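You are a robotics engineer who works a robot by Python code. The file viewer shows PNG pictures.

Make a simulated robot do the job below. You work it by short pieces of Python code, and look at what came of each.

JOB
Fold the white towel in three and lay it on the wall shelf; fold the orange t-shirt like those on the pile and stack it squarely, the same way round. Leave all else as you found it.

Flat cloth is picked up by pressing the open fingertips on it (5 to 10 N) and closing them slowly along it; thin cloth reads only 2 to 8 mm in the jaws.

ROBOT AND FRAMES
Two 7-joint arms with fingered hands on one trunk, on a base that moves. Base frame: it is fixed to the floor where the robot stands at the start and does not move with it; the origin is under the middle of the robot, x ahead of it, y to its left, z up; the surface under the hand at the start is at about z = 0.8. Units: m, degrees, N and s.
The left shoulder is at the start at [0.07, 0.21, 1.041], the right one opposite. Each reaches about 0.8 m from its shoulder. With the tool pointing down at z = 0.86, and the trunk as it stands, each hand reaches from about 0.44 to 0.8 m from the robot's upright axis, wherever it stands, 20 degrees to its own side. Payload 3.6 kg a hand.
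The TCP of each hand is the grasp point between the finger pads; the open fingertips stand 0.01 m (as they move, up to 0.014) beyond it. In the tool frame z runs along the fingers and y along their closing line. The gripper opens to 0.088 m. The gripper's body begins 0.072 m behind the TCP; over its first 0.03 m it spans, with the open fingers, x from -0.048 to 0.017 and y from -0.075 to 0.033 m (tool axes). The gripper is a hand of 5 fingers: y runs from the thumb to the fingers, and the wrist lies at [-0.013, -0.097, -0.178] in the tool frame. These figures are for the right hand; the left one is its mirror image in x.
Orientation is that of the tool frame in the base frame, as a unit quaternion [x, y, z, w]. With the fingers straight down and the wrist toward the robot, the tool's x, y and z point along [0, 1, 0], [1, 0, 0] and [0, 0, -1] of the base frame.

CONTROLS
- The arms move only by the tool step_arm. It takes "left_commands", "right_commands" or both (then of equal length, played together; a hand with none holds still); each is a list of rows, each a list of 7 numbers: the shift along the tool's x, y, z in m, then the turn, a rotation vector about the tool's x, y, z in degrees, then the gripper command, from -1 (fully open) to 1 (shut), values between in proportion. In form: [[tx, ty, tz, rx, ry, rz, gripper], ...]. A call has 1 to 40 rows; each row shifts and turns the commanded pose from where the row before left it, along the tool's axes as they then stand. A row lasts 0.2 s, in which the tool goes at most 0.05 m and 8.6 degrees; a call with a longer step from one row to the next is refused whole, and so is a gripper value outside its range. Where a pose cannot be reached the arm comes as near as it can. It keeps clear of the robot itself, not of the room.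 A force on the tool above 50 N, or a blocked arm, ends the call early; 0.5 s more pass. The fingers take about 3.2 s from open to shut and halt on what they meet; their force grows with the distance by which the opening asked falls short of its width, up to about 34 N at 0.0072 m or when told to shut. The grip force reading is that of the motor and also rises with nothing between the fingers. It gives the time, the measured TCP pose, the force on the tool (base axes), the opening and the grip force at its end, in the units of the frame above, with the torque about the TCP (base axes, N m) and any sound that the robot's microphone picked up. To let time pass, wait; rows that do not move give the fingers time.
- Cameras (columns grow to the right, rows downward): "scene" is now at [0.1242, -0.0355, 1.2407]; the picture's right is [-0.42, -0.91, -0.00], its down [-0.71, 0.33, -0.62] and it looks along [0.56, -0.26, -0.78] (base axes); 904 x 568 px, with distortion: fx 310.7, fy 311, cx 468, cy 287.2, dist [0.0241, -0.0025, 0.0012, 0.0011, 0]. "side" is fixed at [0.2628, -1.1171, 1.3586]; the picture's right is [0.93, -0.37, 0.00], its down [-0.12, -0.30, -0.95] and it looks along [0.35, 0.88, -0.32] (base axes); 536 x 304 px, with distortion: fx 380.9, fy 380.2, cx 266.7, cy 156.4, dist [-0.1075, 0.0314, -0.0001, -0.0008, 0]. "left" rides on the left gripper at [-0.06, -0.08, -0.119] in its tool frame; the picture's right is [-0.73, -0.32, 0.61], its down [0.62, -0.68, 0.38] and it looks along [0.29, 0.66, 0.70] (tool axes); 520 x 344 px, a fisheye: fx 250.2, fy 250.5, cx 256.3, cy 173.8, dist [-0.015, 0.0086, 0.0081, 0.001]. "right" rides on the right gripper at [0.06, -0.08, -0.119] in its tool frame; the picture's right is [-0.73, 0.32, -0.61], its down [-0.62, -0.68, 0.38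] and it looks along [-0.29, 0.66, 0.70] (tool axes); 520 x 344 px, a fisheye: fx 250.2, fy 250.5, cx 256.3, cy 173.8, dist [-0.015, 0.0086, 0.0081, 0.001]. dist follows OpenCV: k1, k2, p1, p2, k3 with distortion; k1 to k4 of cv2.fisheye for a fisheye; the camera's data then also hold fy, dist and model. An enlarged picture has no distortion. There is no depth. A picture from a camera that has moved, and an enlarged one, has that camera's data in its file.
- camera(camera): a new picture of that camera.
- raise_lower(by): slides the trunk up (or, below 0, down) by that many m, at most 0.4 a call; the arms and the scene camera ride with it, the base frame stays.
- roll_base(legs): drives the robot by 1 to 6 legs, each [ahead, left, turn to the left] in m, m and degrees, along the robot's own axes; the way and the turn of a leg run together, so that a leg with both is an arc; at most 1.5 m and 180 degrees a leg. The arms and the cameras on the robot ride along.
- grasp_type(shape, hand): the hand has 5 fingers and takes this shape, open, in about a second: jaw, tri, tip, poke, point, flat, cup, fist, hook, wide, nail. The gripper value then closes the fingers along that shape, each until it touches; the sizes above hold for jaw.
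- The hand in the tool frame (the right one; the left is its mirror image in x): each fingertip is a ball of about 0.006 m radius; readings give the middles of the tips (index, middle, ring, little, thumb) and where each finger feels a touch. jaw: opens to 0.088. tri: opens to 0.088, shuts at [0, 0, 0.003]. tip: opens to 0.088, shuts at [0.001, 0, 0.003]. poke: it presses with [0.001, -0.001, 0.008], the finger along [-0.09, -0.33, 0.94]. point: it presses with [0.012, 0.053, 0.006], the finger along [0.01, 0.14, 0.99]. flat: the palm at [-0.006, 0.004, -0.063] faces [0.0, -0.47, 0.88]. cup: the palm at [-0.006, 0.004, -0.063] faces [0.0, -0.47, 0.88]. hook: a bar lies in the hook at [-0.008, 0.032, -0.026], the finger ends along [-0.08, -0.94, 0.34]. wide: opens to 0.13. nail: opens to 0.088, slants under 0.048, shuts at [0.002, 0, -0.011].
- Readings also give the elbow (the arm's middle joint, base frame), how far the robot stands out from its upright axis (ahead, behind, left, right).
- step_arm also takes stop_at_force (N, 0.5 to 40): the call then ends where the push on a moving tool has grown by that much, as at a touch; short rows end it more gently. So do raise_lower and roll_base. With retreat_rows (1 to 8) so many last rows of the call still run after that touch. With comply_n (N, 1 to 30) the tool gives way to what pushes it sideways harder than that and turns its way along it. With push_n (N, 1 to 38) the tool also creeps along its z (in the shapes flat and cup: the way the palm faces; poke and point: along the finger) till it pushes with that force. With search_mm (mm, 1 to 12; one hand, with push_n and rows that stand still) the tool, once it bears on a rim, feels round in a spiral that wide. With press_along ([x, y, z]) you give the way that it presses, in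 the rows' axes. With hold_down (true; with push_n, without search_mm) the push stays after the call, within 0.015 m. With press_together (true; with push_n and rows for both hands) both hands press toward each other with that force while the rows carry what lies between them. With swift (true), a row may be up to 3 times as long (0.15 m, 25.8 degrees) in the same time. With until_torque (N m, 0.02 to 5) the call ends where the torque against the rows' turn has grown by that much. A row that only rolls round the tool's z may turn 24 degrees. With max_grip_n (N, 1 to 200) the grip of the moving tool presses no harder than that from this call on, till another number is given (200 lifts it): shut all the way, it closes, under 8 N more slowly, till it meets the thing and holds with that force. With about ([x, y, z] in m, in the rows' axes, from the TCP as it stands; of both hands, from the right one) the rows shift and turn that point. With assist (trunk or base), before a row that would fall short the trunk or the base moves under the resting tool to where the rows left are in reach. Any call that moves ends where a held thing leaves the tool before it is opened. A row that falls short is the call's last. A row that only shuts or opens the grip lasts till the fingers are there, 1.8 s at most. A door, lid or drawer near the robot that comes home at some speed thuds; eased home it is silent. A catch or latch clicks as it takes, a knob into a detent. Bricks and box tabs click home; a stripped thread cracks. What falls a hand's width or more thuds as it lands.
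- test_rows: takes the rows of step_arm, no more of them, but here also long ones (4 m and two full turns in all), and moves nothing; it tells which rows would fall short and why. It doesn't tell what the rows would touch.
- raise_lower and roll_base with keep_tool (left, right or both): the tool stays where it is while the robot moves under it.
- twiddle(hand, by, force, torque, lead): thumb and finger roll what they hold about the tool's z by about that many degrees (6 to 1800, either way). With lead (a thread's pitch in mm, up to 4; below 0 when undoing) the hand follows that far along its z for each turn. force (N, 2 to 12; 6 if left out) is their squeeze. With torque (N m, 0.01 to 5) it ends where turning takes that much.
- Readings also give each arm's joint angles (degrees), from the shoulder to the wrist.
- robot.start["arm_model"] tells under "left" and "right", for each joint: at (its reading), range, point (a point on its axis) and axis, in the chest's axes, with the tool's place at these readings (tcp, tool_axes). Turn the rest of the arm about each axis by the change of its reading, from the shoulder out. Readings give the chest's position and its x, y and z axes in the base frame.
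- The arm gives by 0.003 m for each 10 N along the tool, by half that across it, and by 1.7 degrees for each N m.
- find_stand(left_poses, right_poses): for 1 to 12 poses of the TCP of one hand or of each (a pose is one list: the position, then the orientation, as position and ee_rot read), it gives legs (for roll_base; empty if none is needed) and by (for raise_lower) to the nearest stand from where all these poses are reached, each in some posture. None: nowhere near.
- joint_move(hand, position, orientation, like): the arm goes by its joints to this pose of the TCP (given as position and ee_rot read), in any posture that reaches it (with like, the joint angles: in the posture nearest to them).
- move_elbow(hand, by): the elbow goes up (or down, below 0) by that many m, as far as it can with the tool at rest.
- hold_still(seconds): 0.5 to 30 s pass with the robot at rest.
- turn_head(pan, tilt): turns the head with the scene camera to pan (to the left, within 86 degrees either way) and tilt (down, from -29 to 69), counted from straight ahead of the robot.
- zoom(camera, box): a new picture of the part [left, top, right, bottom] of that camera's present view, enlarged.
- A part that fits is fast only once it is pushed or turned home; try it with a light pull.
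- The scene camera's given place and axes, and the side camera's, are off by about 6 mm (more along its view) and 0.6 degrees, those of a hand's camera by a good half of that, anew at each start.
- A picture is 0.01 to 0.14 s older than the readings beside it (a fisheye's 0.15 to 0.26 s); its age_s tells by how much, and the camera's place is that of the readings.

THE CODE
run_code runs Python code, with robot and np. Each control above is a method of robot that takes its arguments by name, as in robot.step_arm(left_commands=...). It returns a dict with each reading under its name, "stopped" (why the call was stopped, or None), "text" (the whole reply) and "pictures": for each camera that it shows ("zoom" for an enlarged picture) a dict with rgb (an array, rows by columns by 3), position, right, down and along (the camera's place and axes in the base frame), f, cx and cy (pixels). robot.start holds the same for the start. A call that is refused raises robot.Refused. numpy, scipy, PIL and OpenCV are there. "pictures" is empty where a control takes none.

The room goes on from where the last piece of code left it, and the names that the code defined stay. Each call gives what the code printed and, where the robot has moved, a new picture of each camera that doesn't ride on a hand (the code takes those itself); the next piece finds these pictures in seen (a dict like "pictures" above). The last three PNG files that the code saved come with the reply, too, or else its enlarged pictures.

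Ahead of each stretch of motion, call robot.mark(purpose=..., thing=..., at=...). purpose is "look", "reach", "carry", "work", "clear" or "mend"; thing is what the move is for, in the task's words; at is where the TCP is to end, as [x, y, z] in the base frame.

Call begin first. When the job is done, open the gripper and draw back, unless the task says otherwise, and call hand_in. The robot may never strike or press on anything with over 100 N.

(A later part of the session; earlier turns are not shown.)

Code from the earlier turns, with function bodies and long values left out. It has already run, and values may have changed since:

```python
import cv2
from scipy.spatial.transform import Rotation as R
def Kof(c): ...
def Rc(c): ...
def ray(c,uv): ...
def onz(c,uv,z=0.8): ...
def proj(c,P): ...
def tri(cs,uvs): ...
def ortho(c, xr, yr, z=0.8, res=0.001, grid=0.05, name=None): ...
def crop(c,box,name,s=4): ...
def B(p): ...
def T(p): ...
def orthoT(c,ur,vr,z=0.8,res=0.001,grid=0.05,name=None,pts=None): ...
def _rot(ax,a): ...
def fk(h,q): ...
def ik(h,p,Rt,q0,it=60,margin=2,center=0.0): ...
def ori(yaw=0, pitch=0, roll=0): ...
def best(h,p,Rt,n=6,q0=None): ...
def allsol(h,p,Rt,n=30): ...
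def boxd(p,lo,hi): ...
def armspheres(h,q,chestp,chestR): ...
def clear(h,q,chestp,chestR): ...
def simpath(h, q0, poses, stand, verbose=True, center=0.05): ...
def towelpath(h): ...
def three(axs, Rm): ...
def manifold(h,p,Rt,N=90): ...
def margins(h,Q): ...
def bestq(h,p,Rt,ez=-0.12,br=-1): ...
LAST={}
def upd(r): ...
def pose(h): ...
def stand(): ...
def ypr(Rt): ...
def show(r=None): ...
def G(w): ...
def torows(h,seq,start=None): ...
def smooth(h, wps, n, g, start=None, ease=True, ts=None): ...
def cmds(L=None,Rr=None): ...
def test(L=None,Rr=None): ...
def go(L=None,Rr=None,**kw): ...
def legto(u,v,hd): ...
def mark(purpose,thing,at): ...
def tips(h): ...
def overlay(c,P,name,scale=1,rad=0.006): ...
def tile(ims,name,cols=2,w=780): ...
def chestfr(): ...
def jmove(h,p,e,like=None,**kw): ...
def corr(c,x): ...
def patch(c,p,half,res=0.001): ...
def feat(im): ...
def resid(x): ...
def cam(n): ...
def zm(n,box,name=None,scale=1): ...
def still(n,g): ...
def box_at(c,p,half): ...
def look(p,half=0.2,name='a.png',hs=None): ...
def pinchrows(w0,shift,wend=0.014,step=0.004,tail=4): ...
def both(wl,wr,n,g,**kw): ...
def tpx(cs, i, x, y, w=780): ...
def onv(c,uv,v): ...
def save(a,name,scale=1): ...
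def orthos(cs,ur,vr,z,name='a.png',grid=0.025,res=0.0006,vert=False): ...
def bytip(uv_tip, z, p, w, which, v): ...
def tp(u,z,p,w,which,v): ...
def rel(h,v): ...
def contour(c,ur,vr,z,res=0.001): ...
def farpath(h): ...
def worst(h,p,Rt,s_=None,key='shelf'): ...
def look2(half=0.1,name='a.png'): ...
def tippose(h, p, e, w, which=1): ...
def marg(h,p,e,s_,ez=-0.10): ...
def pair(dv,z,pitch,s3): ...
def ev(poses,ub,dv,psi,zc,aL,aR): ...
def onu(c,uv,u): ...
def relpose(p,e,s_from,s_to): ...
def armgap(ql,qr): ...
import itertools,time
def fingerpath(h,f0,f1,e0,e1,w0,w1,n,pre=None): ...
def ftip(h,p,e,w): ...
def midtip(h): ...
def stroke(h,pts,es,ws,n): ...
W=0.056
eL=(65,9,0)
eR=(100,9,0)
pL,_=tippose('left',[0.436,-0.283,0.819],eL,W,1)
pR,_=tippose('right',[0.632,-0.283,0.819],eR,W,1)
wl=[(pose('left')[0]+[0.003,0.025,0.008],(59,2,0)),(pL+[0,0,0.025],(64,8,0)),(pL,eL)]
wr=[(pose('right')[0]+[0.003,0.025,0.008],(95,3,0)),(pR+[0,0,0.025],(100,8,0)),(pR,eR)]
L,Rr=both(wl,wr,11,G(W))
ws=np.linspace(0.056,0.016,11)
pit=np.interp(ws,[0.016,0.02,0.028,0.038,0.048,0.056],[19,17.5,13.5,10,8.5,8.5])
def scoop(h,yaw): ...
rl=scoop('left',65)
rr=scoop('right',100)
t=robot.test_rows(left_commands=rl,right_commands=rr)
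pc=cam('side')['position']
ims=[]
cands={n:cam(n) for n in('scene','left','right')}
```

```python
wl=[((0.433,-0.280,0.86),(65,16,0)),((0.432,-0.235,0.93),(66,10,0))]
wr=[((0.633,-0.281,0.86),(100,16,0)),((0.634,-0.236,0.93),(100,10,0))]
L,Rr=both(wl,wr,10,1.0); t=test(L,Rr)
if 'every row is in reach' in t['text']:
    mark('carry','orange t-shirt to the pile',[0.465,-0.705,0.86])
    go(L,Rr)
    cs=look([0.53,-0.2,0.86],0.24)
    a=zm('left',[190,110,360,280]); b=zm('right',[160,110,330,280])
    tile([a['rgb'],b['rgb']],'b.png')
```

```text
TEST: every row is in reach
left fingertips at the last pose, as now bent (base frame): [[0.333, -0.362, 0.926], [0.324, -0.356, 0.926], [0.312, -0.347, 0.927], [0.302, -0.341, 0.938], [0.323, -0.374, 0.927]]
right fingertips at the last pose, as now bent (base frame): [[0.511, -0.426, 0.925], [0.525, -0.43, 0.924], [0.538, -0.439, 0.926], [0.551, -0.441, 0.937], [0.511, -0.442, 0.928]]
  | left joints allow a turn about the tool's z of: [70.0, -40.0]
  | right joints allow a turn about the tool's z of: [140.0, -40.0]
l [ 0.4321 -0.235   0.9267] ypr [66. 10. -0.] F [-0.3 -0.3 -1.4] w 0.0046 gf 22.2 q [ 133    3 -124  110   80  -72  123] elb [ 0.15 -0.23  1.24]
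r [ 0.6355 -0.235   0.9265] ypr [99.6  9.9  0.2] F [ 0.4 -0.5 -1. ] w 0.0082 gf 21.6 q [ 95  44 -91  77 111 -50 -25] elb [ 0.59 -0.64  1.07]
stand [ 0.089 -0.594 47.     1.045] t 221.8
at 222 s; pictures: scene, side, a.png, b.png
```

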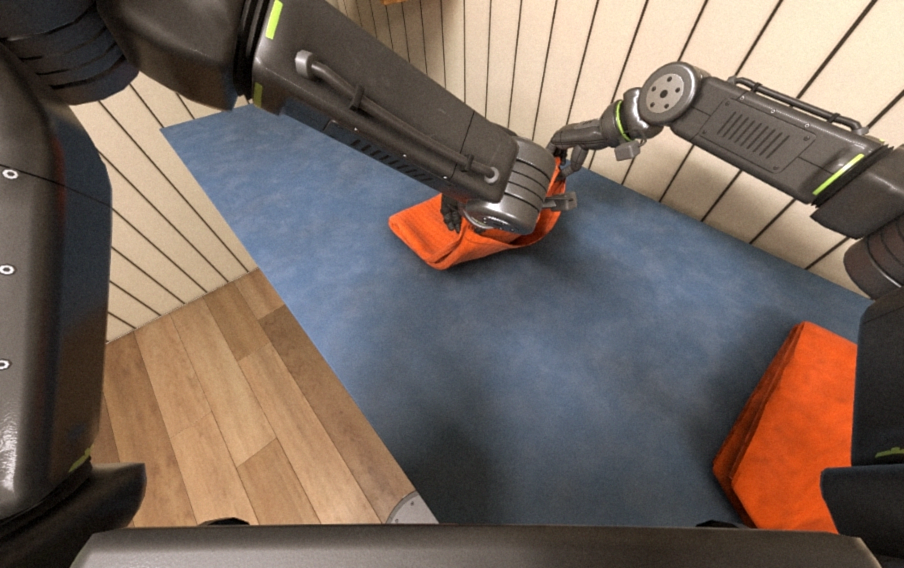

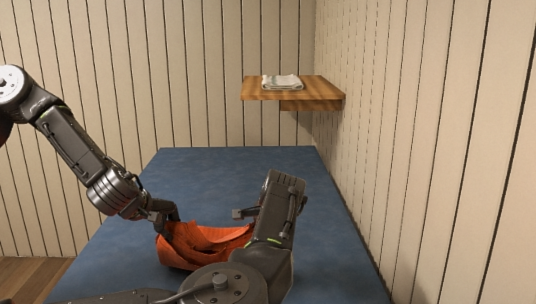

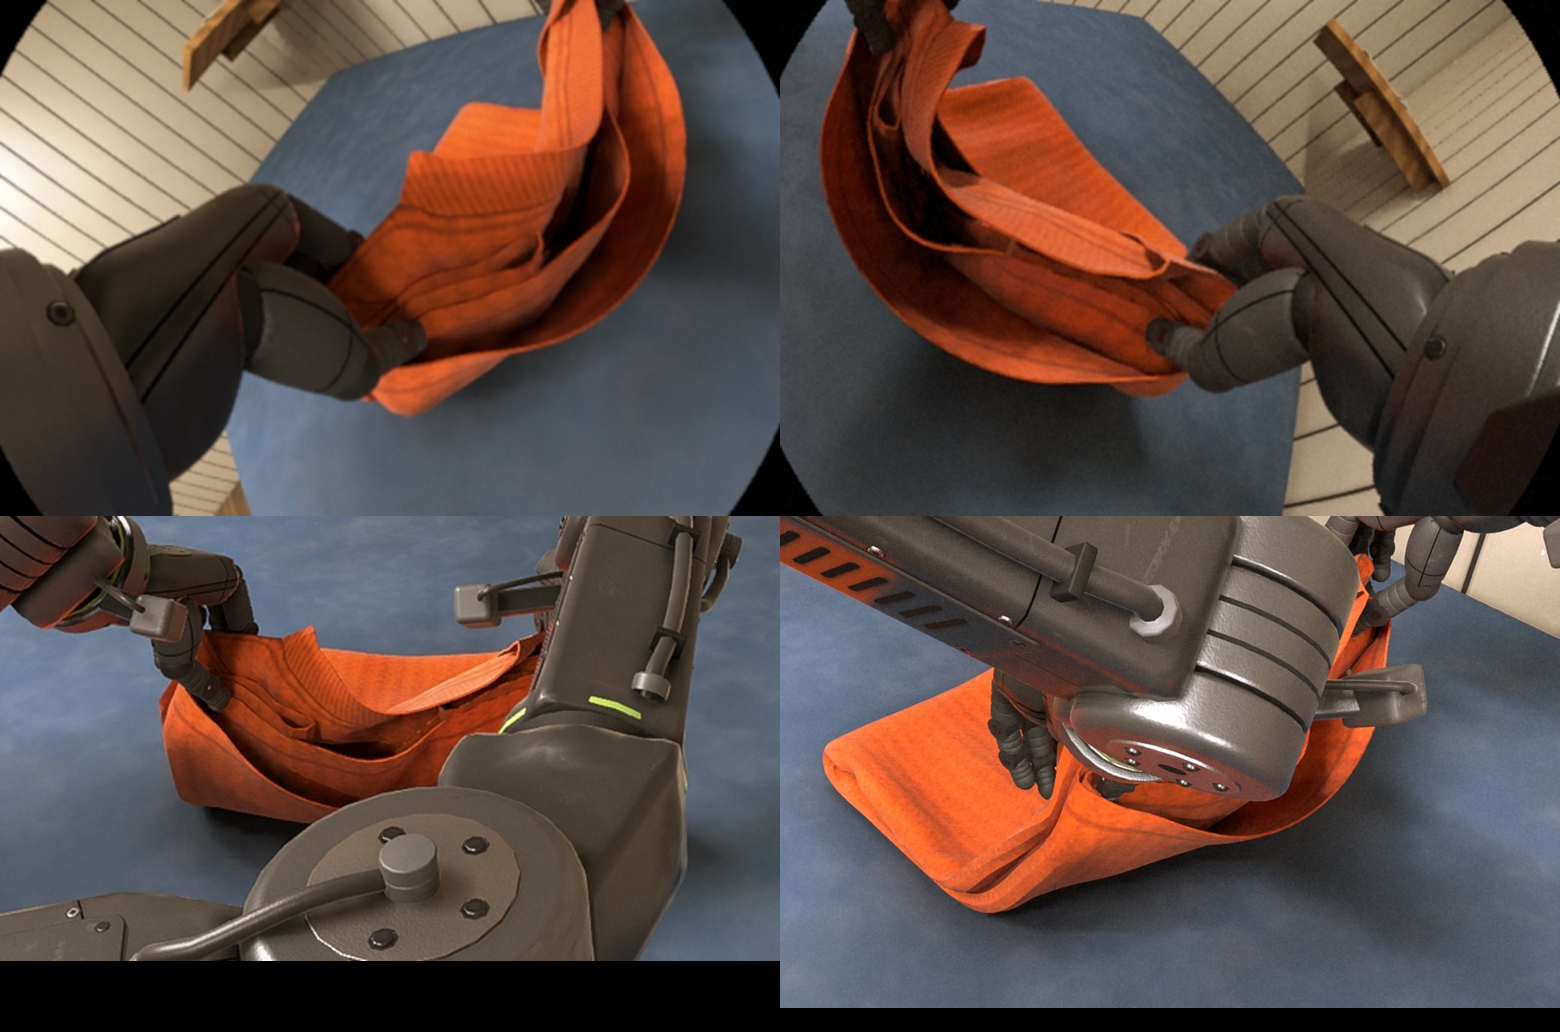

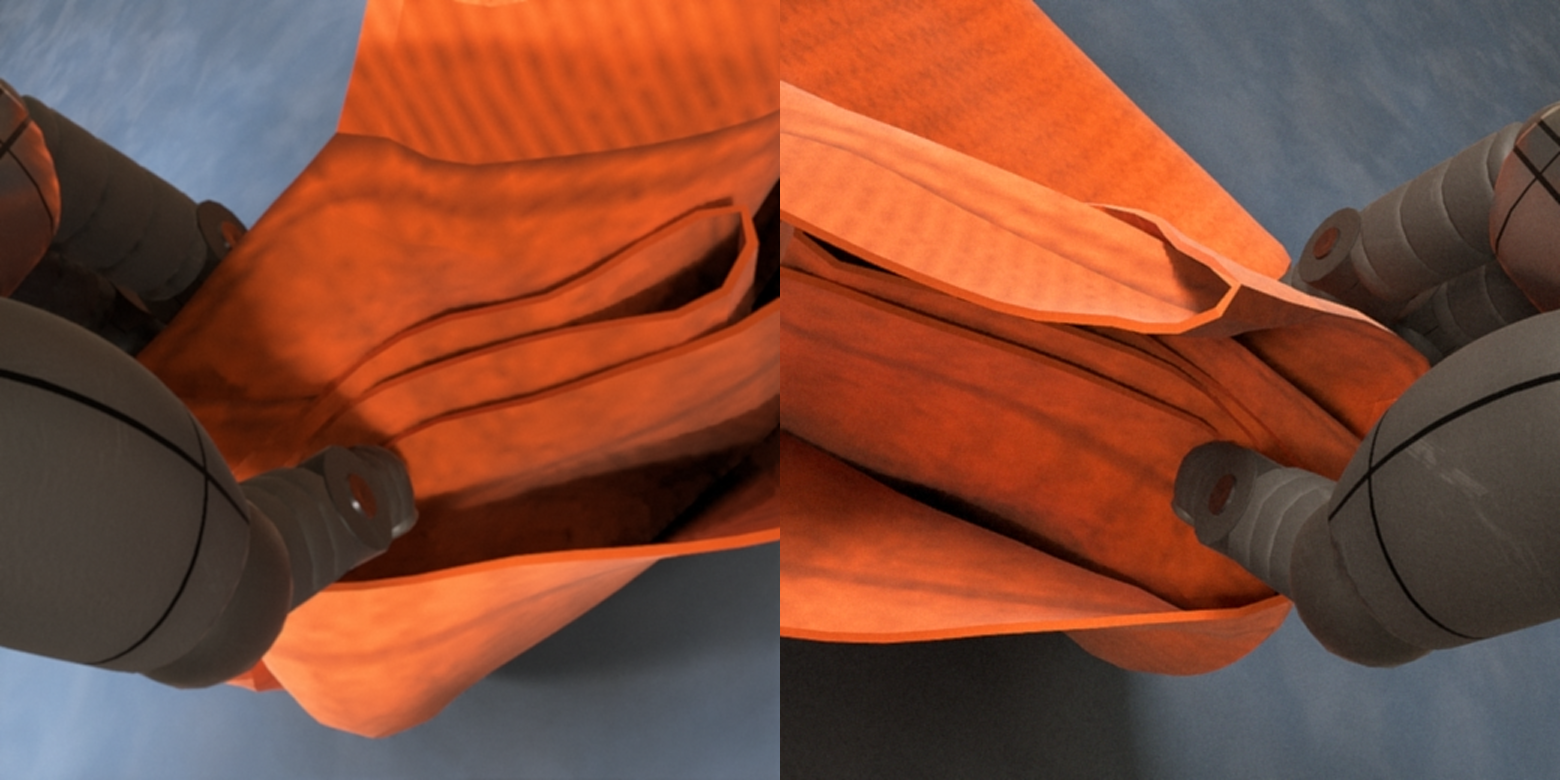

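```python
L,Rr=both([((0.425,-0.19,0.99),(68,8,0))],[((0.643,-0.19,0.99),(99,8,0))],6,1.0); t=test(L,Rr)
if 'every row is in reach' in t['text']:
    go(L,Rr)
    if min(LAST['left_grip_force'],LAST['right_grip_force'])>15:
        r=robot.raise_lower(by=0.18); show(r)
    cs=look([0.53,-0.19,1.0],0.3)
    a=zm('left',[190,110,360,280]); b=zm('right',[160,110,330,280])
    tile([a['rgb'],b['rgb']],'b.png')
```

```text
TEST: every row is in reach
left fingertips at the last pose, as now bent (base frame): [[0.346, -0.321, 0.987], [0.332, -0.312, 0.988], [0.319, -0.307, 0.99], [0.308, -0.299, 1.001], [0.335, -0.331, 0.99]]
right fingertips at the last pose, as now bent (base frame): [[0.532, -0.386, 0.987], [0.549, -0.392, 0.987], [0.56, -0.4, 0.989], [0.573, -0.403, 1.0], [0.532, -0.401, 0.991]]
  | left joints allow a turn about the tool's z of: [140.0, -50.0]
  | right joints allow a turn about the tool's z of: [120.0, -20.0]
l [ 0.425  -0.1894  0.9896] ypr [67.9  7.8 -0.1] F [ 0.8 -0.2 -1.7] w 0.0046 gf 22.1 q [ 137   11 -123  104   87  -72  108] elb [ 0.1  -0.22  1.26]
r [ 0.642  -0.1895  0.989 ] ypr [99.3  8.  -0. ] F [ 0.  -0.1 -1.1] w 0.007 gf 21.6 q [100  31 -88  59 113 -60 -28] elb [ 0.57 -0.58  1.1 ]
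stand [ 0.088 -0.593 47.     1.045] t 223.9
l [ 0.4253 -0.1887  1.1687] ypr [67.9  7.9 -0.1] F [ 0.5 -0.6 -1.1] w 0.0046 gf 22.5 q [ 137   11 -123  104   86  -72  108] elb [ 0.1  -0.22  1.44]
r [ 0.6421 -0.1889  1.1682] ypr [99.4  8.  -0. ] F [ 0.6  0.1 -1.8] w 0.0068 gf 21.8 q [101  31 -89  59 114 -59 -28] elb [ 0.57 -0.58  1.28]
stand [ 0.089 -0.593 47.     1.226] t 226.6
at 228 s; pictures: scene, side, a.png, b.png
```

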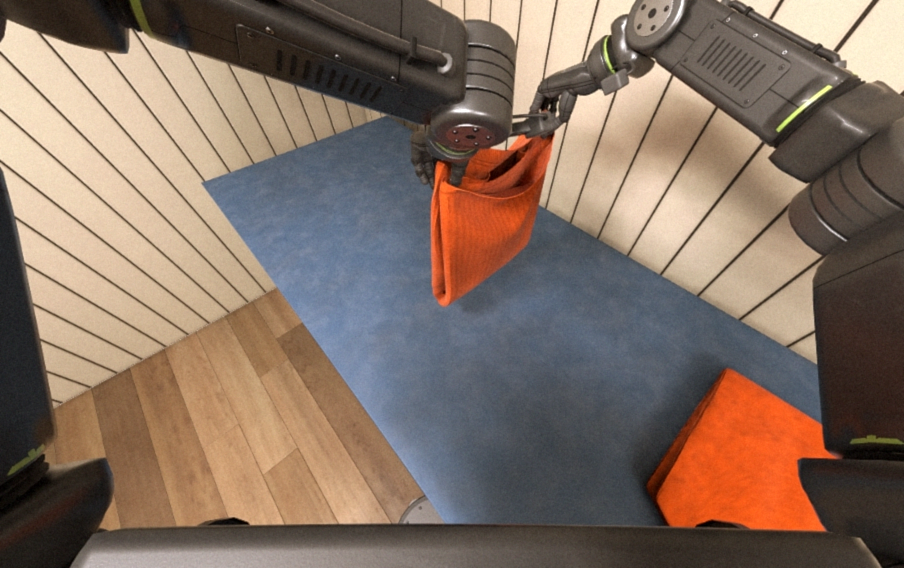

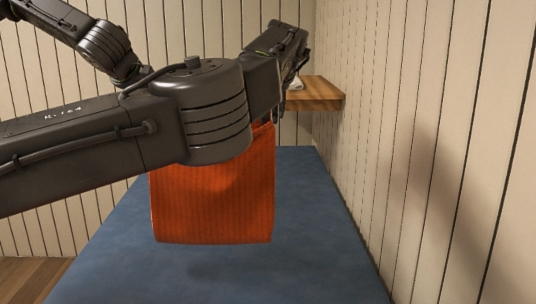

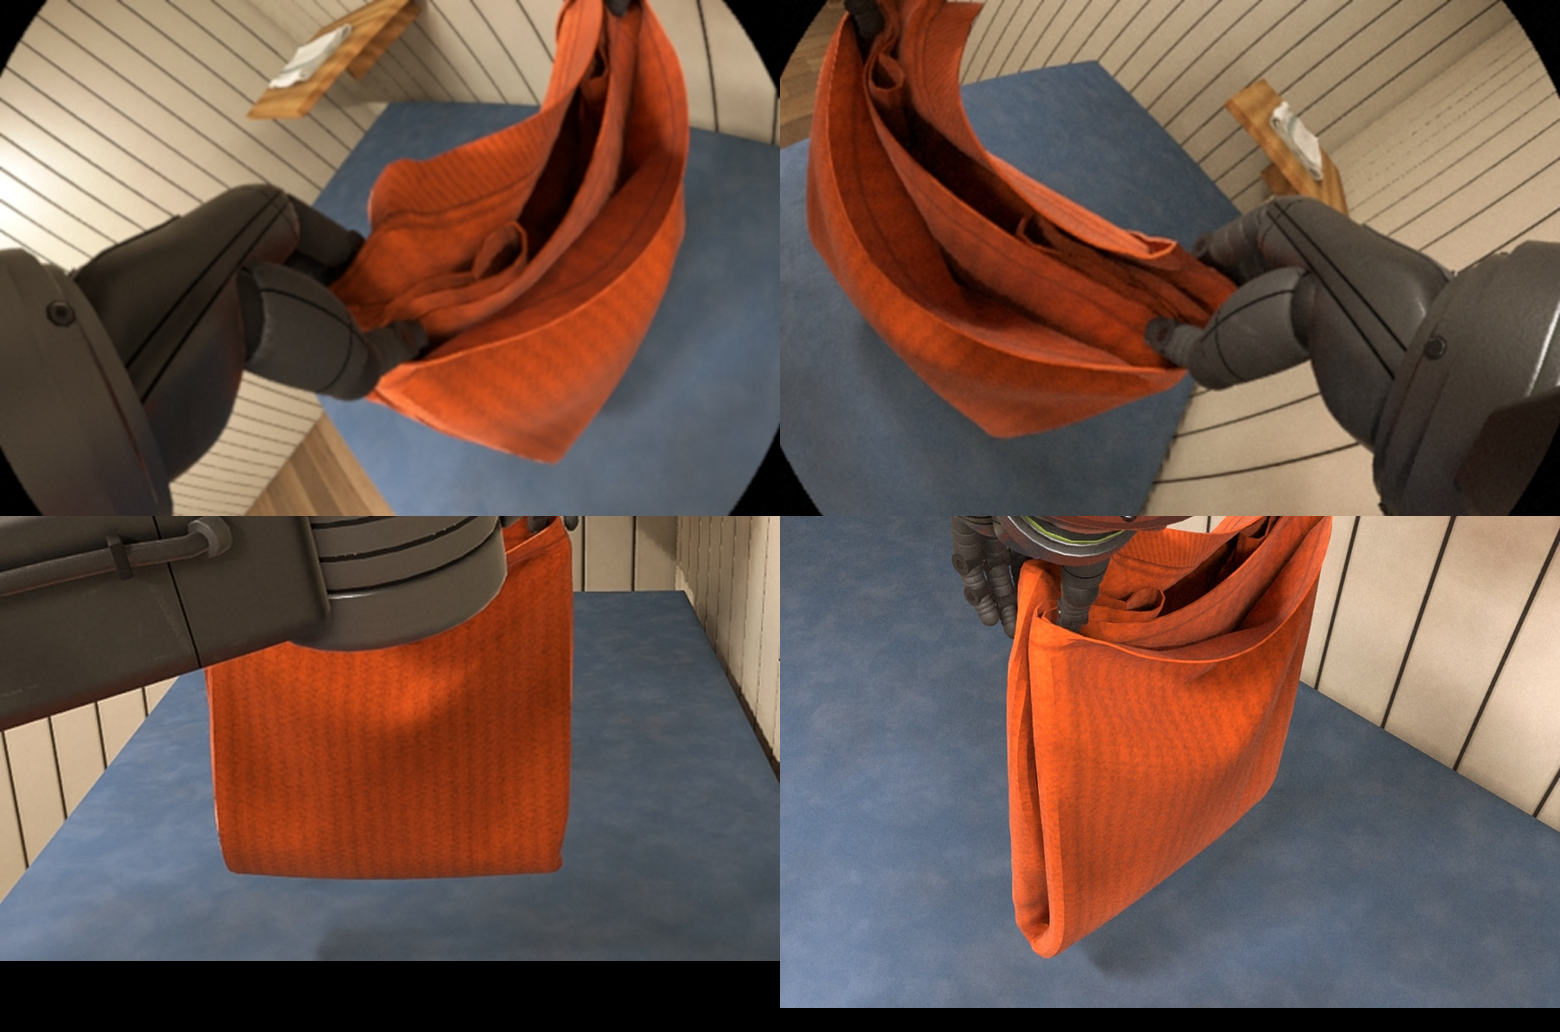

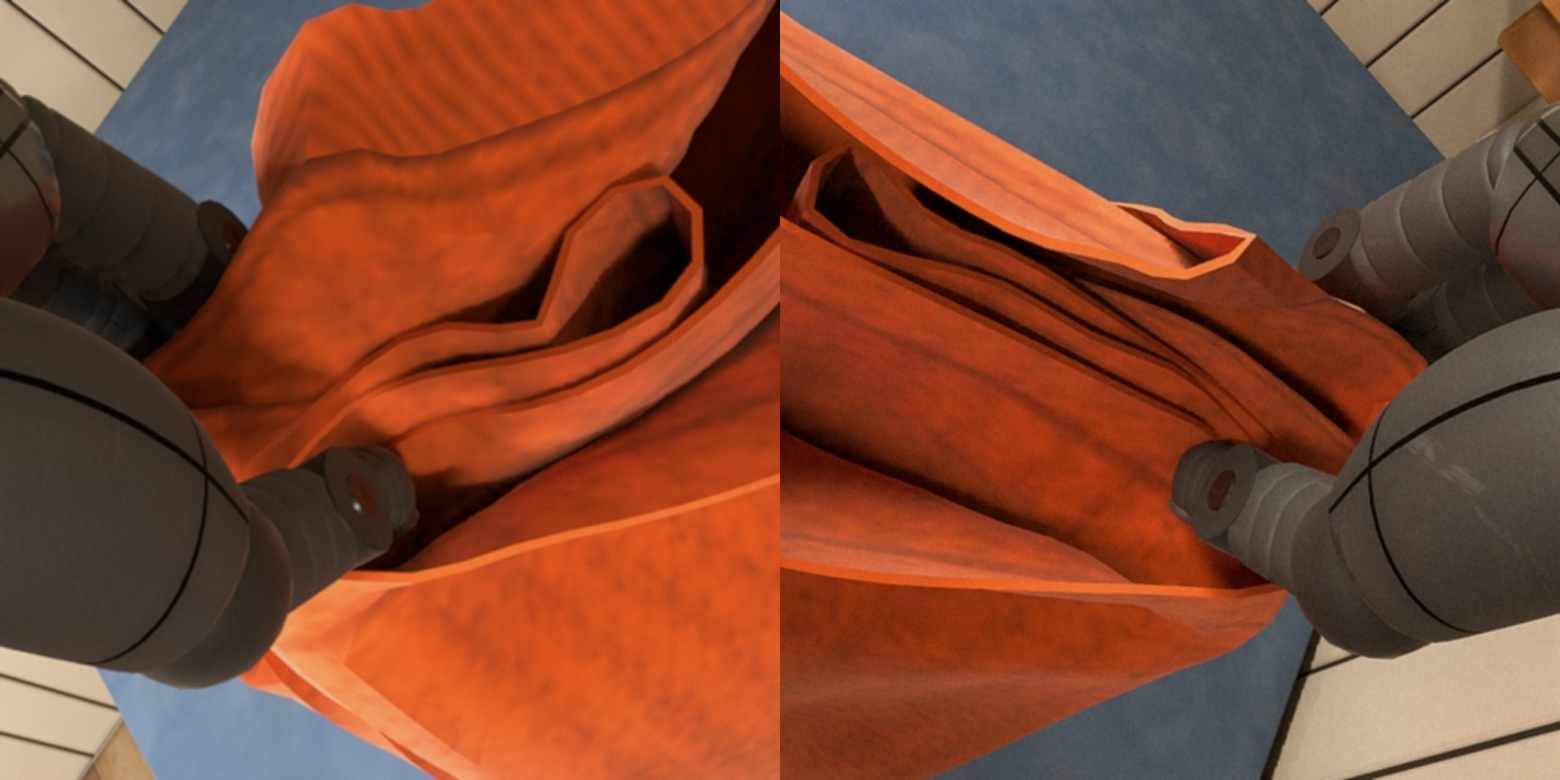

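```python
sd=zm('side',[130,110,300,260],'a.png'); print(sd['rgb'].shape)
im=sd['rgb'].astype(int); m=((im[...,0]-im[...,2]>40)&(im[...,0]>1.8*im[...,1]))
H,Wd=m.shape
for x in np.linspace(0.12,0.88,12):
    col=np.where(m[:,int(x*Wd)])[0]
    if len(col): print('bottom',onv(sd,(int(x*Wd),col.max()),-0.189).round(3))
for y in np.linspace(0.45,0.85,5):
    row=np.where(m[int(y*H)])[0]
    if len(row): print('sides',onv(sd,(row.min(),int(y*H)),-0.189).round(3),onv(sd,(row.max(),int(y*H)),-0.189).round(3))
```

```text
(306, 536, 3)
bottom [[ 0.39  -0.189  1.029]]
bottom [[ 0.418 -0.189  0.888]]
bottom [[ 0.46  -0.189  0.883]]
bottom [[ 0.502 -0.189  0.881]]
bottom [[ 0.545 -0.189  0.882]]
bottom [[ 0.588 -0.189  0.882]]
bottom [[ 0.631 -0.189  0.884]]
sides [[ 0.389 -0.189  1.045]] [[ 0.664 -0.189  1.042]]
sides [[ 0.39  -0.189  1.008]] [[ 0.665 -0.189  1.005]]
sides [[ 0.387 -0.189  0.972]] [[ 0.664 -0.189  0.968]]
sides [[ 0.386 -0.189  0.933]] [[ 0.661 -0.189  0.928]]
sides [[ 0.392 -0.189  0.892]] [[ 0.656 -0.189  0.888]]
at 228 s; pictures: a.png
```

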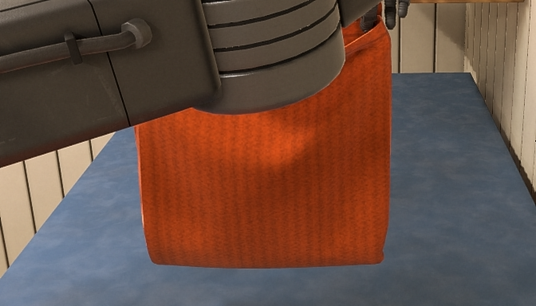

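```python
def basegap(ub,vb,hd,pt=(0.183,-0.953)):
    Rz=R.from_euler('z',-hd,degrees=True).as_matrix()[:2,:2]
    q=Rz@(np.array(pt)-[ub,vb]); hx=0.185 if q[0]>0 else 0.225
    return np.linalg.norm(np.maximum(np.abs(q)-[hx,0.185],0))-0.045
path=[(0.745,1.135,22),(0.70,1.075,22),(0.60,0.98,20),(0.465,0.865,20),(0.435,0.865,10),(0.375,0.87,0)]
res=[]
for ub,vb,hd,zc in itertools.product((-0.02,0.0,0.02,0.04),(-0.63,-0.65,-0.67),(4,0,-4,-8,-12),(1.226,)):
    st=(ub,vb,hd,zc); gap=basegap(ub,vb,hd)
    if gap<0.05: continue
    ml=[marg('left',(u,-0.70,z),(-20,p,0),st) for u,z,p in path]; mr=[marg('right',(u,-0.917,z),(11,p,0),st) for u,z,p in path]
    res.append((round(min(ml+mr),1),st,round(gap,3),np.round(ml),np.round(mr)))
res.sort(key=lambda x:-x[0])
for x in res[:12]: print(x)
print('now gap',basegap(*stand()[:3]))
print(LAST['stands out'])
```

```text
(13.3, (-0.02, -0.67, 0, 1.226), np.float64(0.055), array([15., 35., 33., 15., 18., 16.]), array([33., 50., 44., 27., 22., 13.]))
(12.8, (-0.02, -0.65, -4, 1.226), np.float64(0.065), array([22., 38., 31., 13., 15., 15.]), array([24., 45., 48., 31., 26., 17.]))
(12.7, (-0.02, -0.63, -4, 1.226), np.float64(0.084), array([17., 35., 32., 13., 16., 16.]), array([22., 44., 50., 32., 27., 18.]))
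(11.6, (0.0, -0.63, 0, 1.226), np.float64(0.093), array([19., 31., 31., 12., 15., 15.]), array([39., 50., 41., 26., 21., 13.]))
(11.2, (0.0, -0.65, 0, 1.226), np.float64(0.073), array([24., 34., 31., 12., 15., 15.]), array([41., 50., 40., 25., 20., 11.]))
(10.4, (-0.02, -0.65, -8, 1.226), np.float64(0.06), array([30., 40., 30., 10., 13., 13.]), array([14., 40., 49., 33., 29., 19.]))
(10.2, (-0.02, -0.63, -8, 1.226), np.float64(0.078), array([27., 40., 30., 10., 14., 14.]), array([11., 38., 51., 35., 30., 21.]))
(10.0, (0.0, -0.67, 0, 1.226), np.float64(0.053), array([27., 38., 31., 12., 14., 15.]), array([42., 49., 39., 24., 19., 10.]))
(9.6, (-0.02, -0.65, 0, 1.226), np.float64(0.074), array([10., 31., 33., 15., 17., 17.]), array([32., 51., 45., 28., 23., 14.]))
(9.3, (0.0, -0.65, 4, 1.226), np.float64(0.085), array([13., 27., 32., 14., 16., 17.]), array([45., 49., 37., 23., 18.,  9.]))
(9.1, (0.0, -0.65, -4, 1.226), np.float64(0.061), array([32., 39., 29.,  9., 13., 13.]), array([34., 49., 43., 27., 22., 13.]))
(9.0, (0.0, -0.63, -4, 1.226), np.float64(0.081), array([28., 37., 29.,  9., 13., 13.]), array([33., 50., 45., 28., 24., 15.]))
now gap 0.08419060407945854
[0.73, 0.27, 0.31, 0.41]
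at 228 s; pictures: none, as the robot has not moved
```

```python
s0=stand(); s1=(-0.01,-0.64,-1.0)
lg=legto(*s1); print(lg)
# clearance along the arc
x=np.array(s0[:2]); hd=s0[2]; gaps=[]
for k in range(40):
    Rz=R.from_euler('z',hd+lg[2]/80,degrees=True).as_matrix()[:2,:2]; x=x+Rz@np.array(lg[:2])/40; hd+=lg[2]/40; gaps.append(basegap(x[0],x[1],hd))
print(x,hd,min(gaps))
for h in('left','right'):
    p,Rt=pose(h); print(h,relpose(p,ypr(Rt),s0,s1))
if min(gaps)>0.05:
    r=robot.roll_base(legs=[lg]); show(r)
    sc=cam('scene')
    zs=zm('scene',box_at(sc,[0.57,-0.80,0.83],0.36),'a.png')
    orthos([zs,cam('right')],(0.33,0.80),(-1.0,-0.62),0.83,'b.png',grid=0.025,res=0.0005)
    tile([cam('left')['rgb'],cam('right')['rgb']],'c.png')
```

```text
[-0.11015698051267264, -0.0071560292182534764, -48.00000000000001]
[-0.0067 -0.6412] -1.0000000000000213 0.07883224999903149
left (array([ 0.5155, -0.6193,  1.1687]), (np.float64(19.878978892805037), np.float64(7.9213116380811215), np.float64(-0.12448932098968343)))
right (array([ 0.6604, -0.7805,  1.1682]), (np.float64(51.373511543990205), np.float64(7.95411767486122), np.float64(-0.0458243939988111)))
l [ 0.5166 -0.6305  1.17  ] ypr [19.3  7.9 -0.1] F [-0.  -0.5 -1.2] w 0.0042 gf 22.1 q [ 137   11 -123  104   86  -72  108] elb [ 0.28 -0.41  1.44]
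r [ 0.6602 -0.7939  1.1698] ypr [50.7  8.1 -0. ] F [ 0.3 -0.1 -1.2] w 0.0056 gf 21.8 q [101  31 -89  59 114 -59 -28] elb [ 0.32 -1.    1.28]
stand [-0.009 -0.645 -1.4    1.226] t 231.4
at 233 s; pictures: scene, side, a.png, b.png, c.png
```

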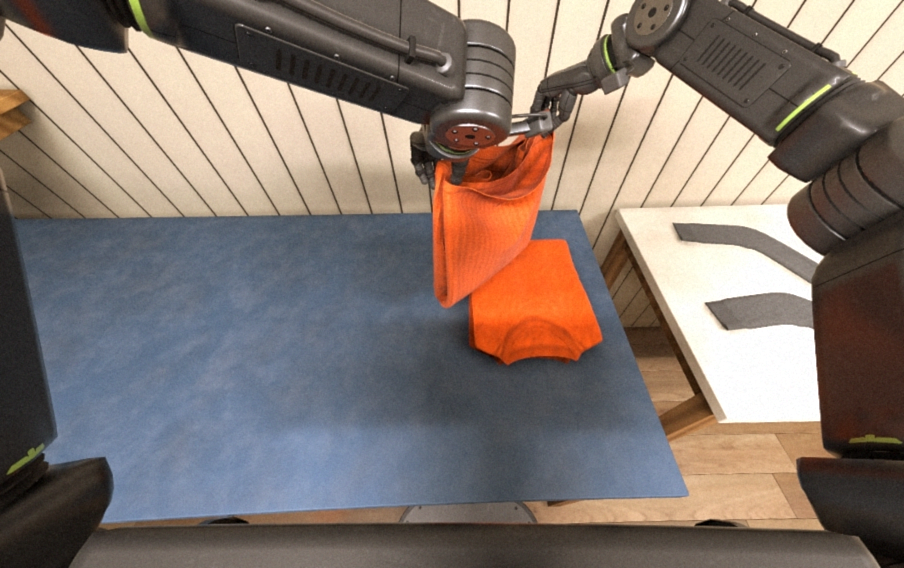

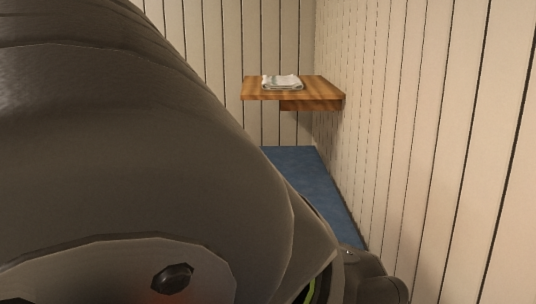

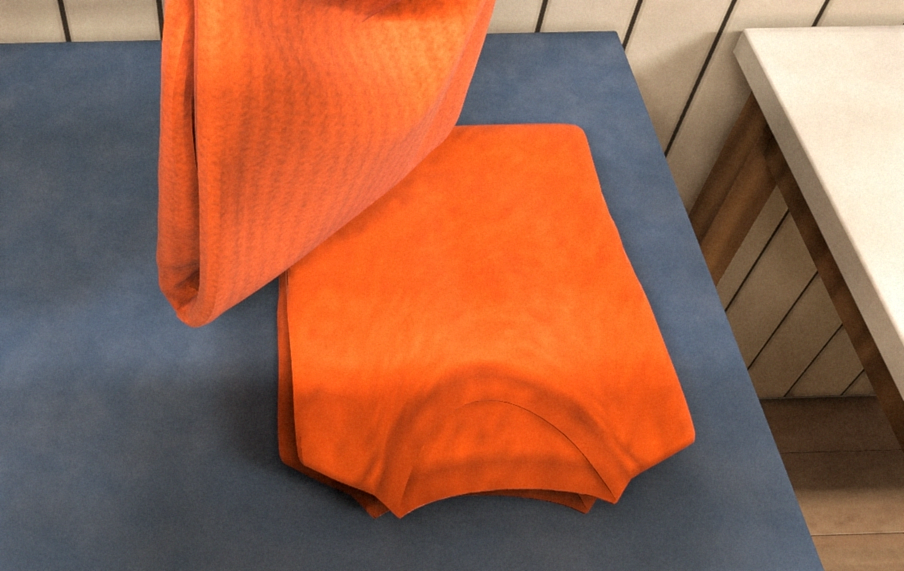

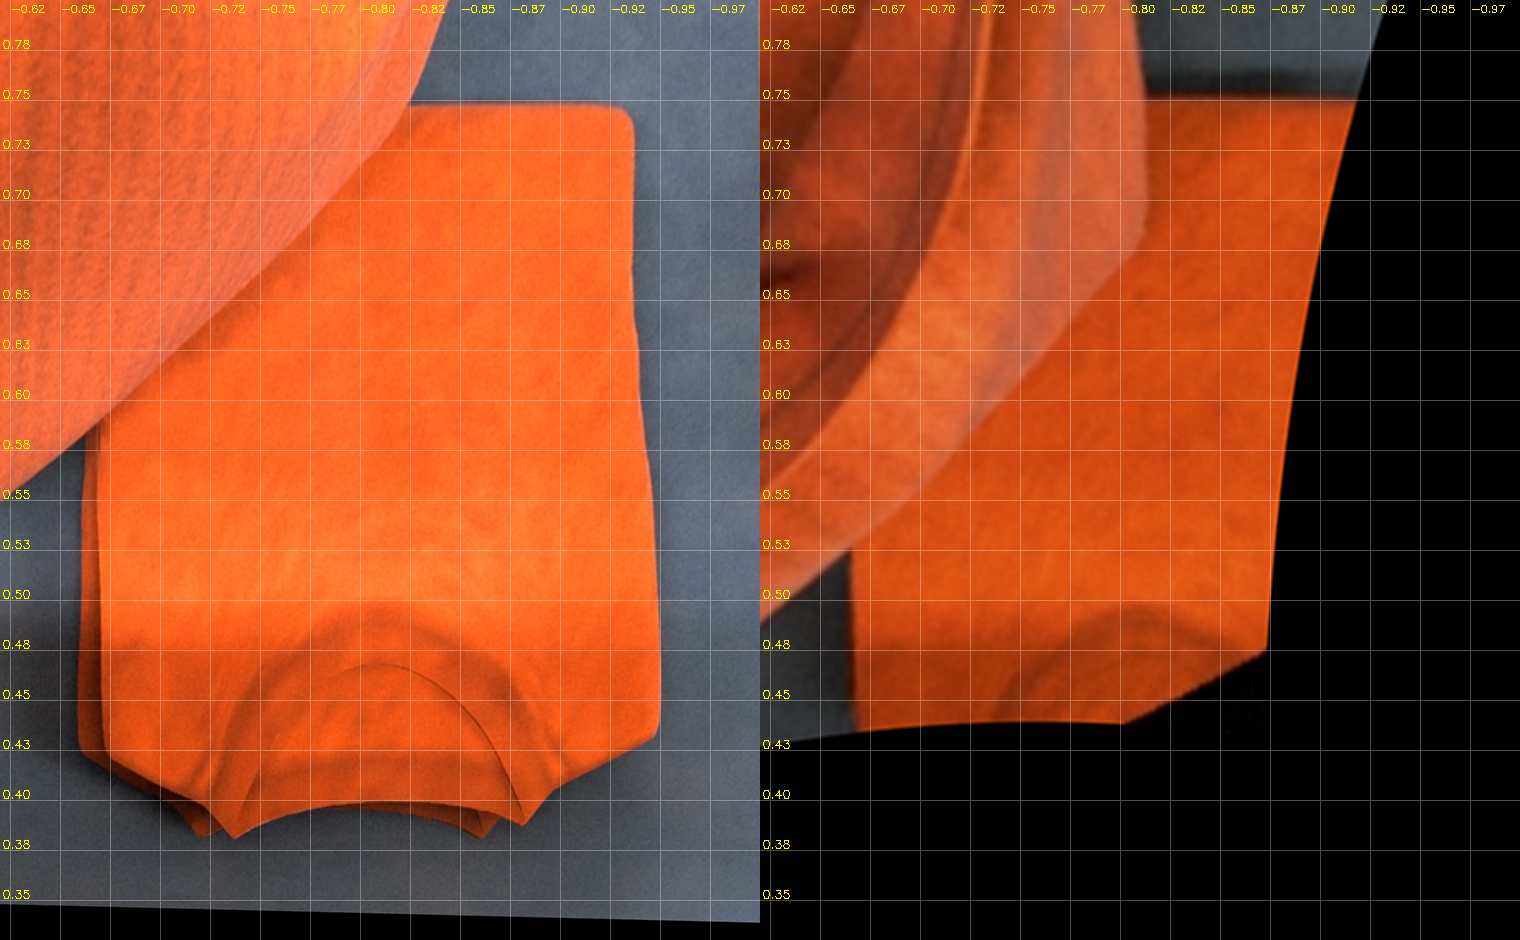

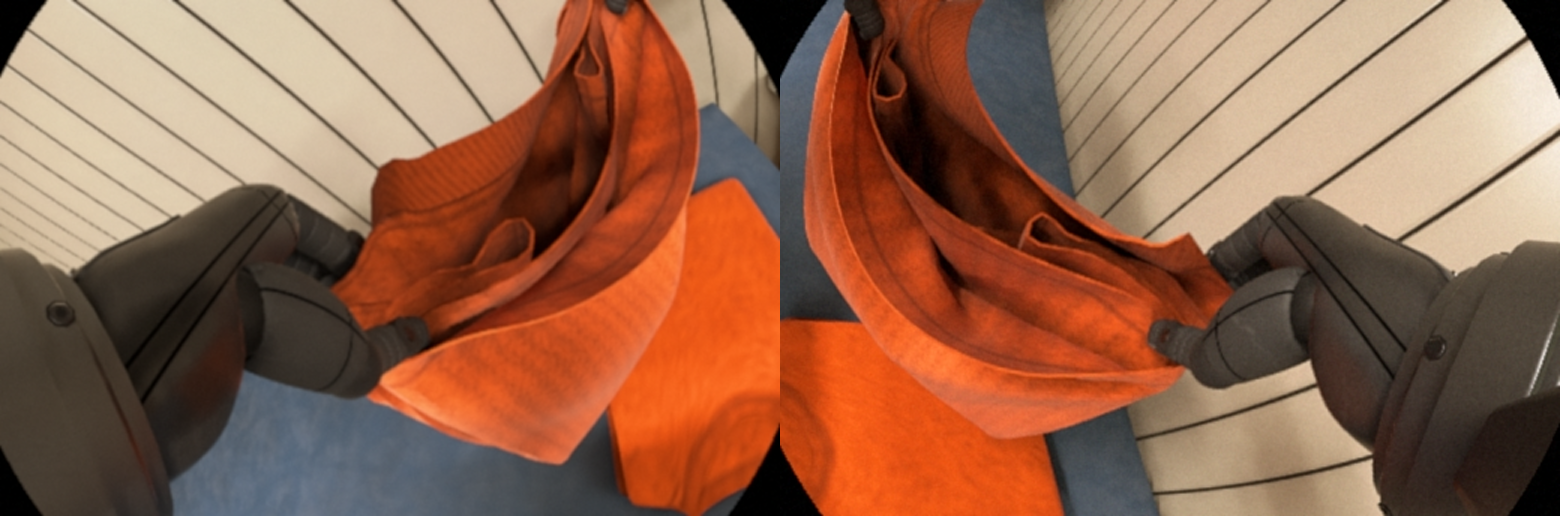

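```python
th=np.radians(1.7)
def pair(u,z,pitch,half=0.1095,dv=0.0):
    vc=-0.806+np.tan(th)*(u-0.43)-0.007+dv
    c=np.array([u,vc,z]); lat=np.array([-np.sin(th),np.cos(th),0])
    return (c+half*lat,(-20,pitch,0)),(c-half*lat,(11,pitch,0))
pl,pr=pose('left')[0],pose('right')[0]
c0=(pl+pr)/2; a0=np.degrees(np.arctan2(*(pl-pr)[[1,0]]))-90; hf=np.linalg.norm(pl-pr)/2; print(c0,a0,hf)
(l1,el),(r1,er)=pair(0.742,1.142,20); c1=(l1+r1)/2
def at(t):
    c=c0+(c1-c0)*t; c[2]=c0[2]+(c1[2]-c0[2])*t**2; a=np.radians(a0+(1.7-a0)*t); lat=np.array([-np.sin(a),np.cos(a),0]); h_=hf+(0.1095-hf)*t
    e0l=ypr(pose('left')[1]); e0r=ypr(pose('right')[1])
    return (c+h_*lat,tuple(e0l+(np.array(el)-e0l)*t)),(c-h_*lat,tuple(e0r+(np.array(er)-e0r)*t))
wp=[at(t) for t in (0.25,0.5,0.75,1.0)]
wl=[w[0] for w in wp]; wr=[w[1] for w in wp]
s_=stand()
ra=simpath('left',LAST['left_joint angles'],[(p,ori(*e)) for p,e in wl],s_); rb=simpath('right',LAST['right_joint angles'],[(p,ori(*e)) for p,e in wr],s_)
print([round(armgap(a[3],b[3]),3) for a,b in zip(ra,rb)])
L,Rr=both(wl,wr,16,1.0,ts=[0.25,0.5,0.75,1.0]); t=test(L,Rr)
if 'every row is in reach' in t['text']:
    go(L,Rr)
    sc=cam('scene')
    zs=zm('scene',box_at(sc,[0.68,-0.80,0.9],0.40),'a.png')
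    tile([cam('left')['rgb'],cam('right')['rgb']],'c.png')
```

```text
[ 0.5884 -0.7122  1.1699] 41.31859528510111 0.1087348150318011
l [ 0.57   -0.6421  1.1682] err 0.000 mg 12 [ 128.   13. -119.   96.   76.  -69.   96.] elb [ 0.32 -0.4   1.4 ] {}
l [ 0.6252 -0.6564  1.1629] err 0.000 mg 18 [ 117.   14. -112.   85.   66.  -63.   82.] elb [ 0.34 -0.39  1.35] {}
l [ 0.6816 -0.6738  1.1542] err 0.000 mg 26 [ 106.   12. -102.   70.   61.  -55.   64.] elb [ 0.36 -0.41  1.3 ] {}
l [ 0.7388 -0.6943  1.142 ] err 0.000 mg 22 [ 95.   4. -89.  46.  63. -44.  36.] elb [ 0.37 -0.45  1.25] {}
r [ 0.6836 -0.828   1.1682] err 0.000 mg 25 [ 97.  33. -83.  57. 105. -56. -21.] elb [ 0.32 -1.01  1.26] {}
r [ 0.7052 -0.8595  1.1629] err 0.000 mg 29 [ 94.  35. -80.  57.  96. -52. -13.] elb [ 0.32 -1.01  1.25] {}
r [ 0.7256 -0.8879  1.1542] err 0.000 mg 33 [ 92.  36. -79.  57.  87. -47.  -2.] elb [ 0.32 -1.02  1.24] {}
r [ 0.7452 -0.9132  1.142 ] err 0.000 mg 32 [ 90.  36. -79.  56.  75. -43.  11.] elb [ 0.32 -1.02  1.23] {}
[np.float64(0.11), np.float64(0.112), np.float64(0.115), np.float64(0.118)]
TEST: every row is in reach
left fingertips at the last pose, as now bent (base frame): [[0.457, -0.921, 1.141], [0.464, -0.906, 1.143], [0.469, -0.892, 1.142], [0.476, -0.88, 1.153], [0.445, -0.911, 1.141]]
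right fingertips at the last pose, as now bent (base frame): [[0.395, -1.116, 1.143], [0.391, -1.127, 1.142], [0.381, -1.138, 1.143], [0.377, -1.151, 1.153], [0.381, -1.113, 1.142]]
  | left joints allow a turn about the tool's z of: [10.0, -50.0]
  | right joints allow a turn about the tool's z of: [80.0, 0.0]
l [ 0.7392 -0.6943  1.1417] ypr [-20.1  20.   -0.1] F [-0.5 -0.6 -1.8] w 0.0024 gf 21.8 q [ 103    4 -109   49   78  -36   42] elb [ 0.36 -0.45  1.29]
r [ 0.7454 -0.9137  1.1423] ypr [11.3 20.1 -0.2] F [ 0.2  0.6 -2.1] w 0.0056 gf 22.1 q [ 101   36 -103   57   89  -34   14] elb [ 0.31 -1.02  1.27]
stand [-0.007 -0.645 -1.4    1.227] t 237.9
at 238 s; pictures: scene, side, a.png, c.png
```

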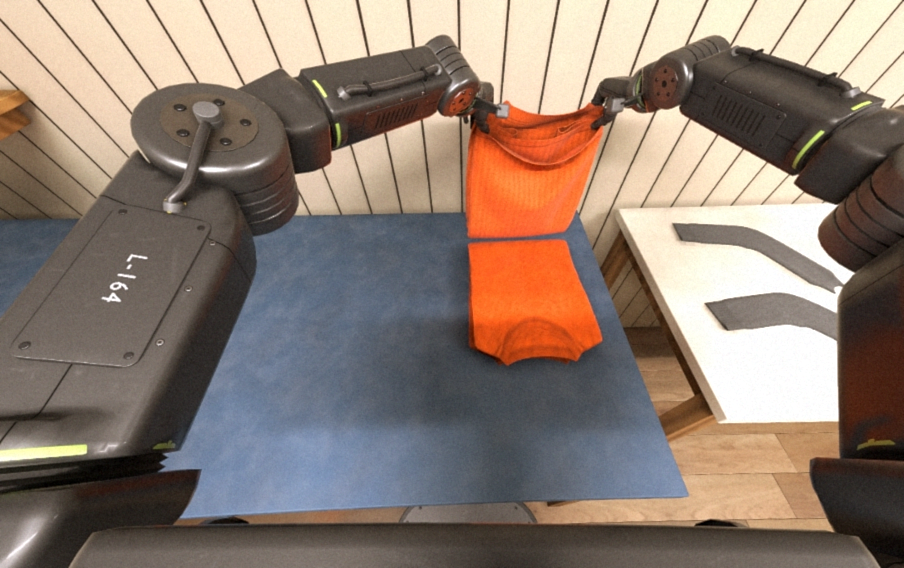

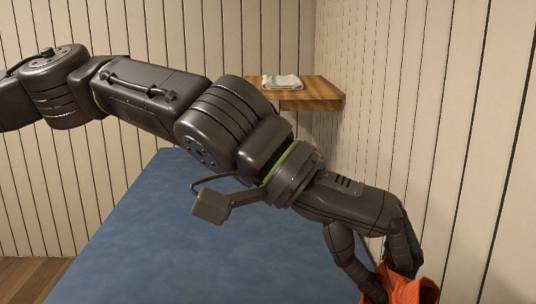

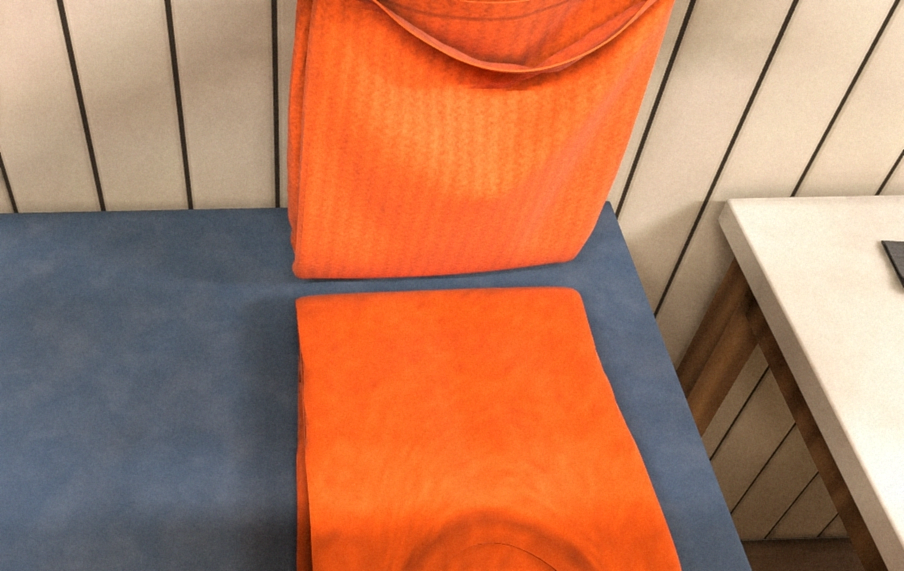

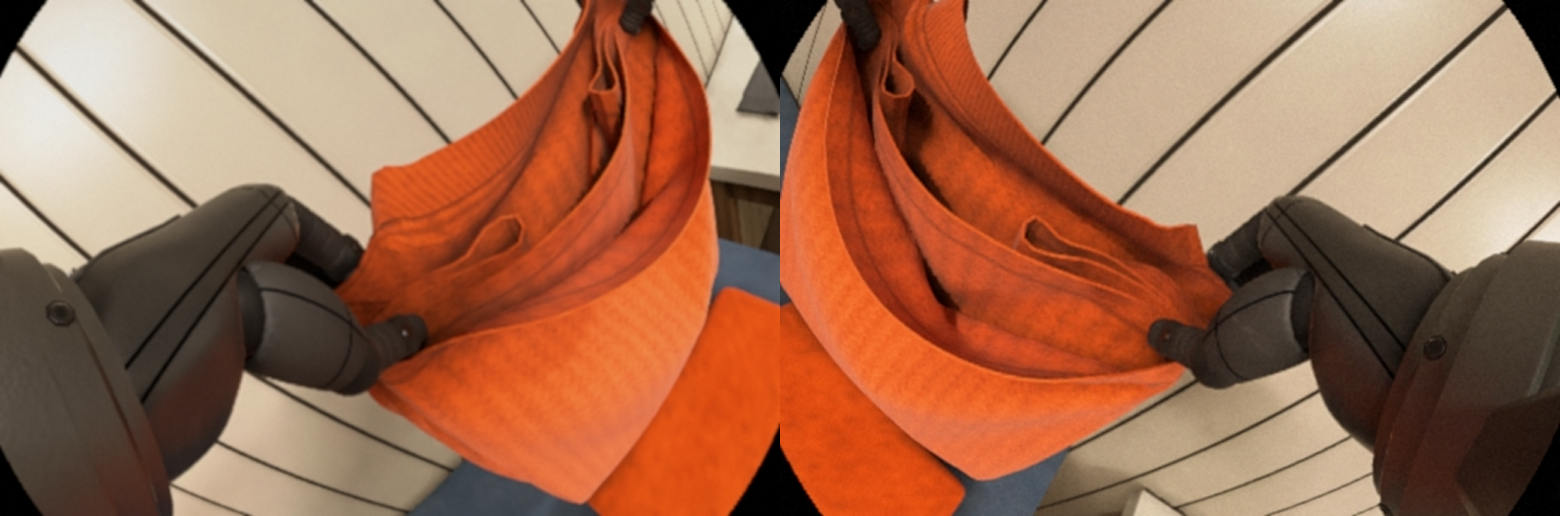

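```python
for nm,uv,z in (('hang L',(296,276),0.860),('hang M',(435,276),0.857),('hang R',(575,261),0.860),('pile L',(297,298),0.83),('pile M',(435,290),0.83),('pile R',(582,291),0.83)):
    print(nm,T(onz(zs,uv,z)).round(4))
cl=cam('left'); cr=cam('right')
print('L corner',T(tri([zs,cl],[(298,277),(586/1.5,502/1.5)])[0]), tri([zs,cl],[(298,277),(586/1.5,502/1.5)])[1])
print('R corner',T(tri([zs,cr],[(574,261),((982-780)/1.5,480/1.5)])[0]), tri([zs,cr],[(574,261),((982-780)/1.5,480/1.5)])[1])
print('pile R', T(tri([zs,cr,cl],[(582,291),((965-780)/1.5,492/1.5),(725/1.5,288/1.5)])[0]))
PILE0=zs
a=zm('left',[200,130,340,270]); b=zm('right',[180,130,320,270])
tile([a['rgb'],b['rgb']],'b.png')
```

```text
hang L [[ 0.7363 -0.6657  0.86  ]]
hang M [[ 0.7364 -0.7949  0.857 ]]
hang R [[ 0.7503 -0.9278  0.86  ]]
pile L [[ 0.7381 -0.6667  0.83  ]]
pile M [[ 0.7457 -0.7993  0.83  ]]
pile R [[ 0.741 -0.94   0.83 ]]
L corner [ 0.724  -0.6684  0.8698] [np.float64(0.0013204877740598934), np.float64(0.0013204877740600443)]
R corner [ 0.7599 -0.9351  0.8499] [np.float64(0.003641270162029933), np.float64(0.0036412701620295723)]
pile R [ 0.7416 -0.9368  0.8291]
at 238 s; pictures: b.png
```

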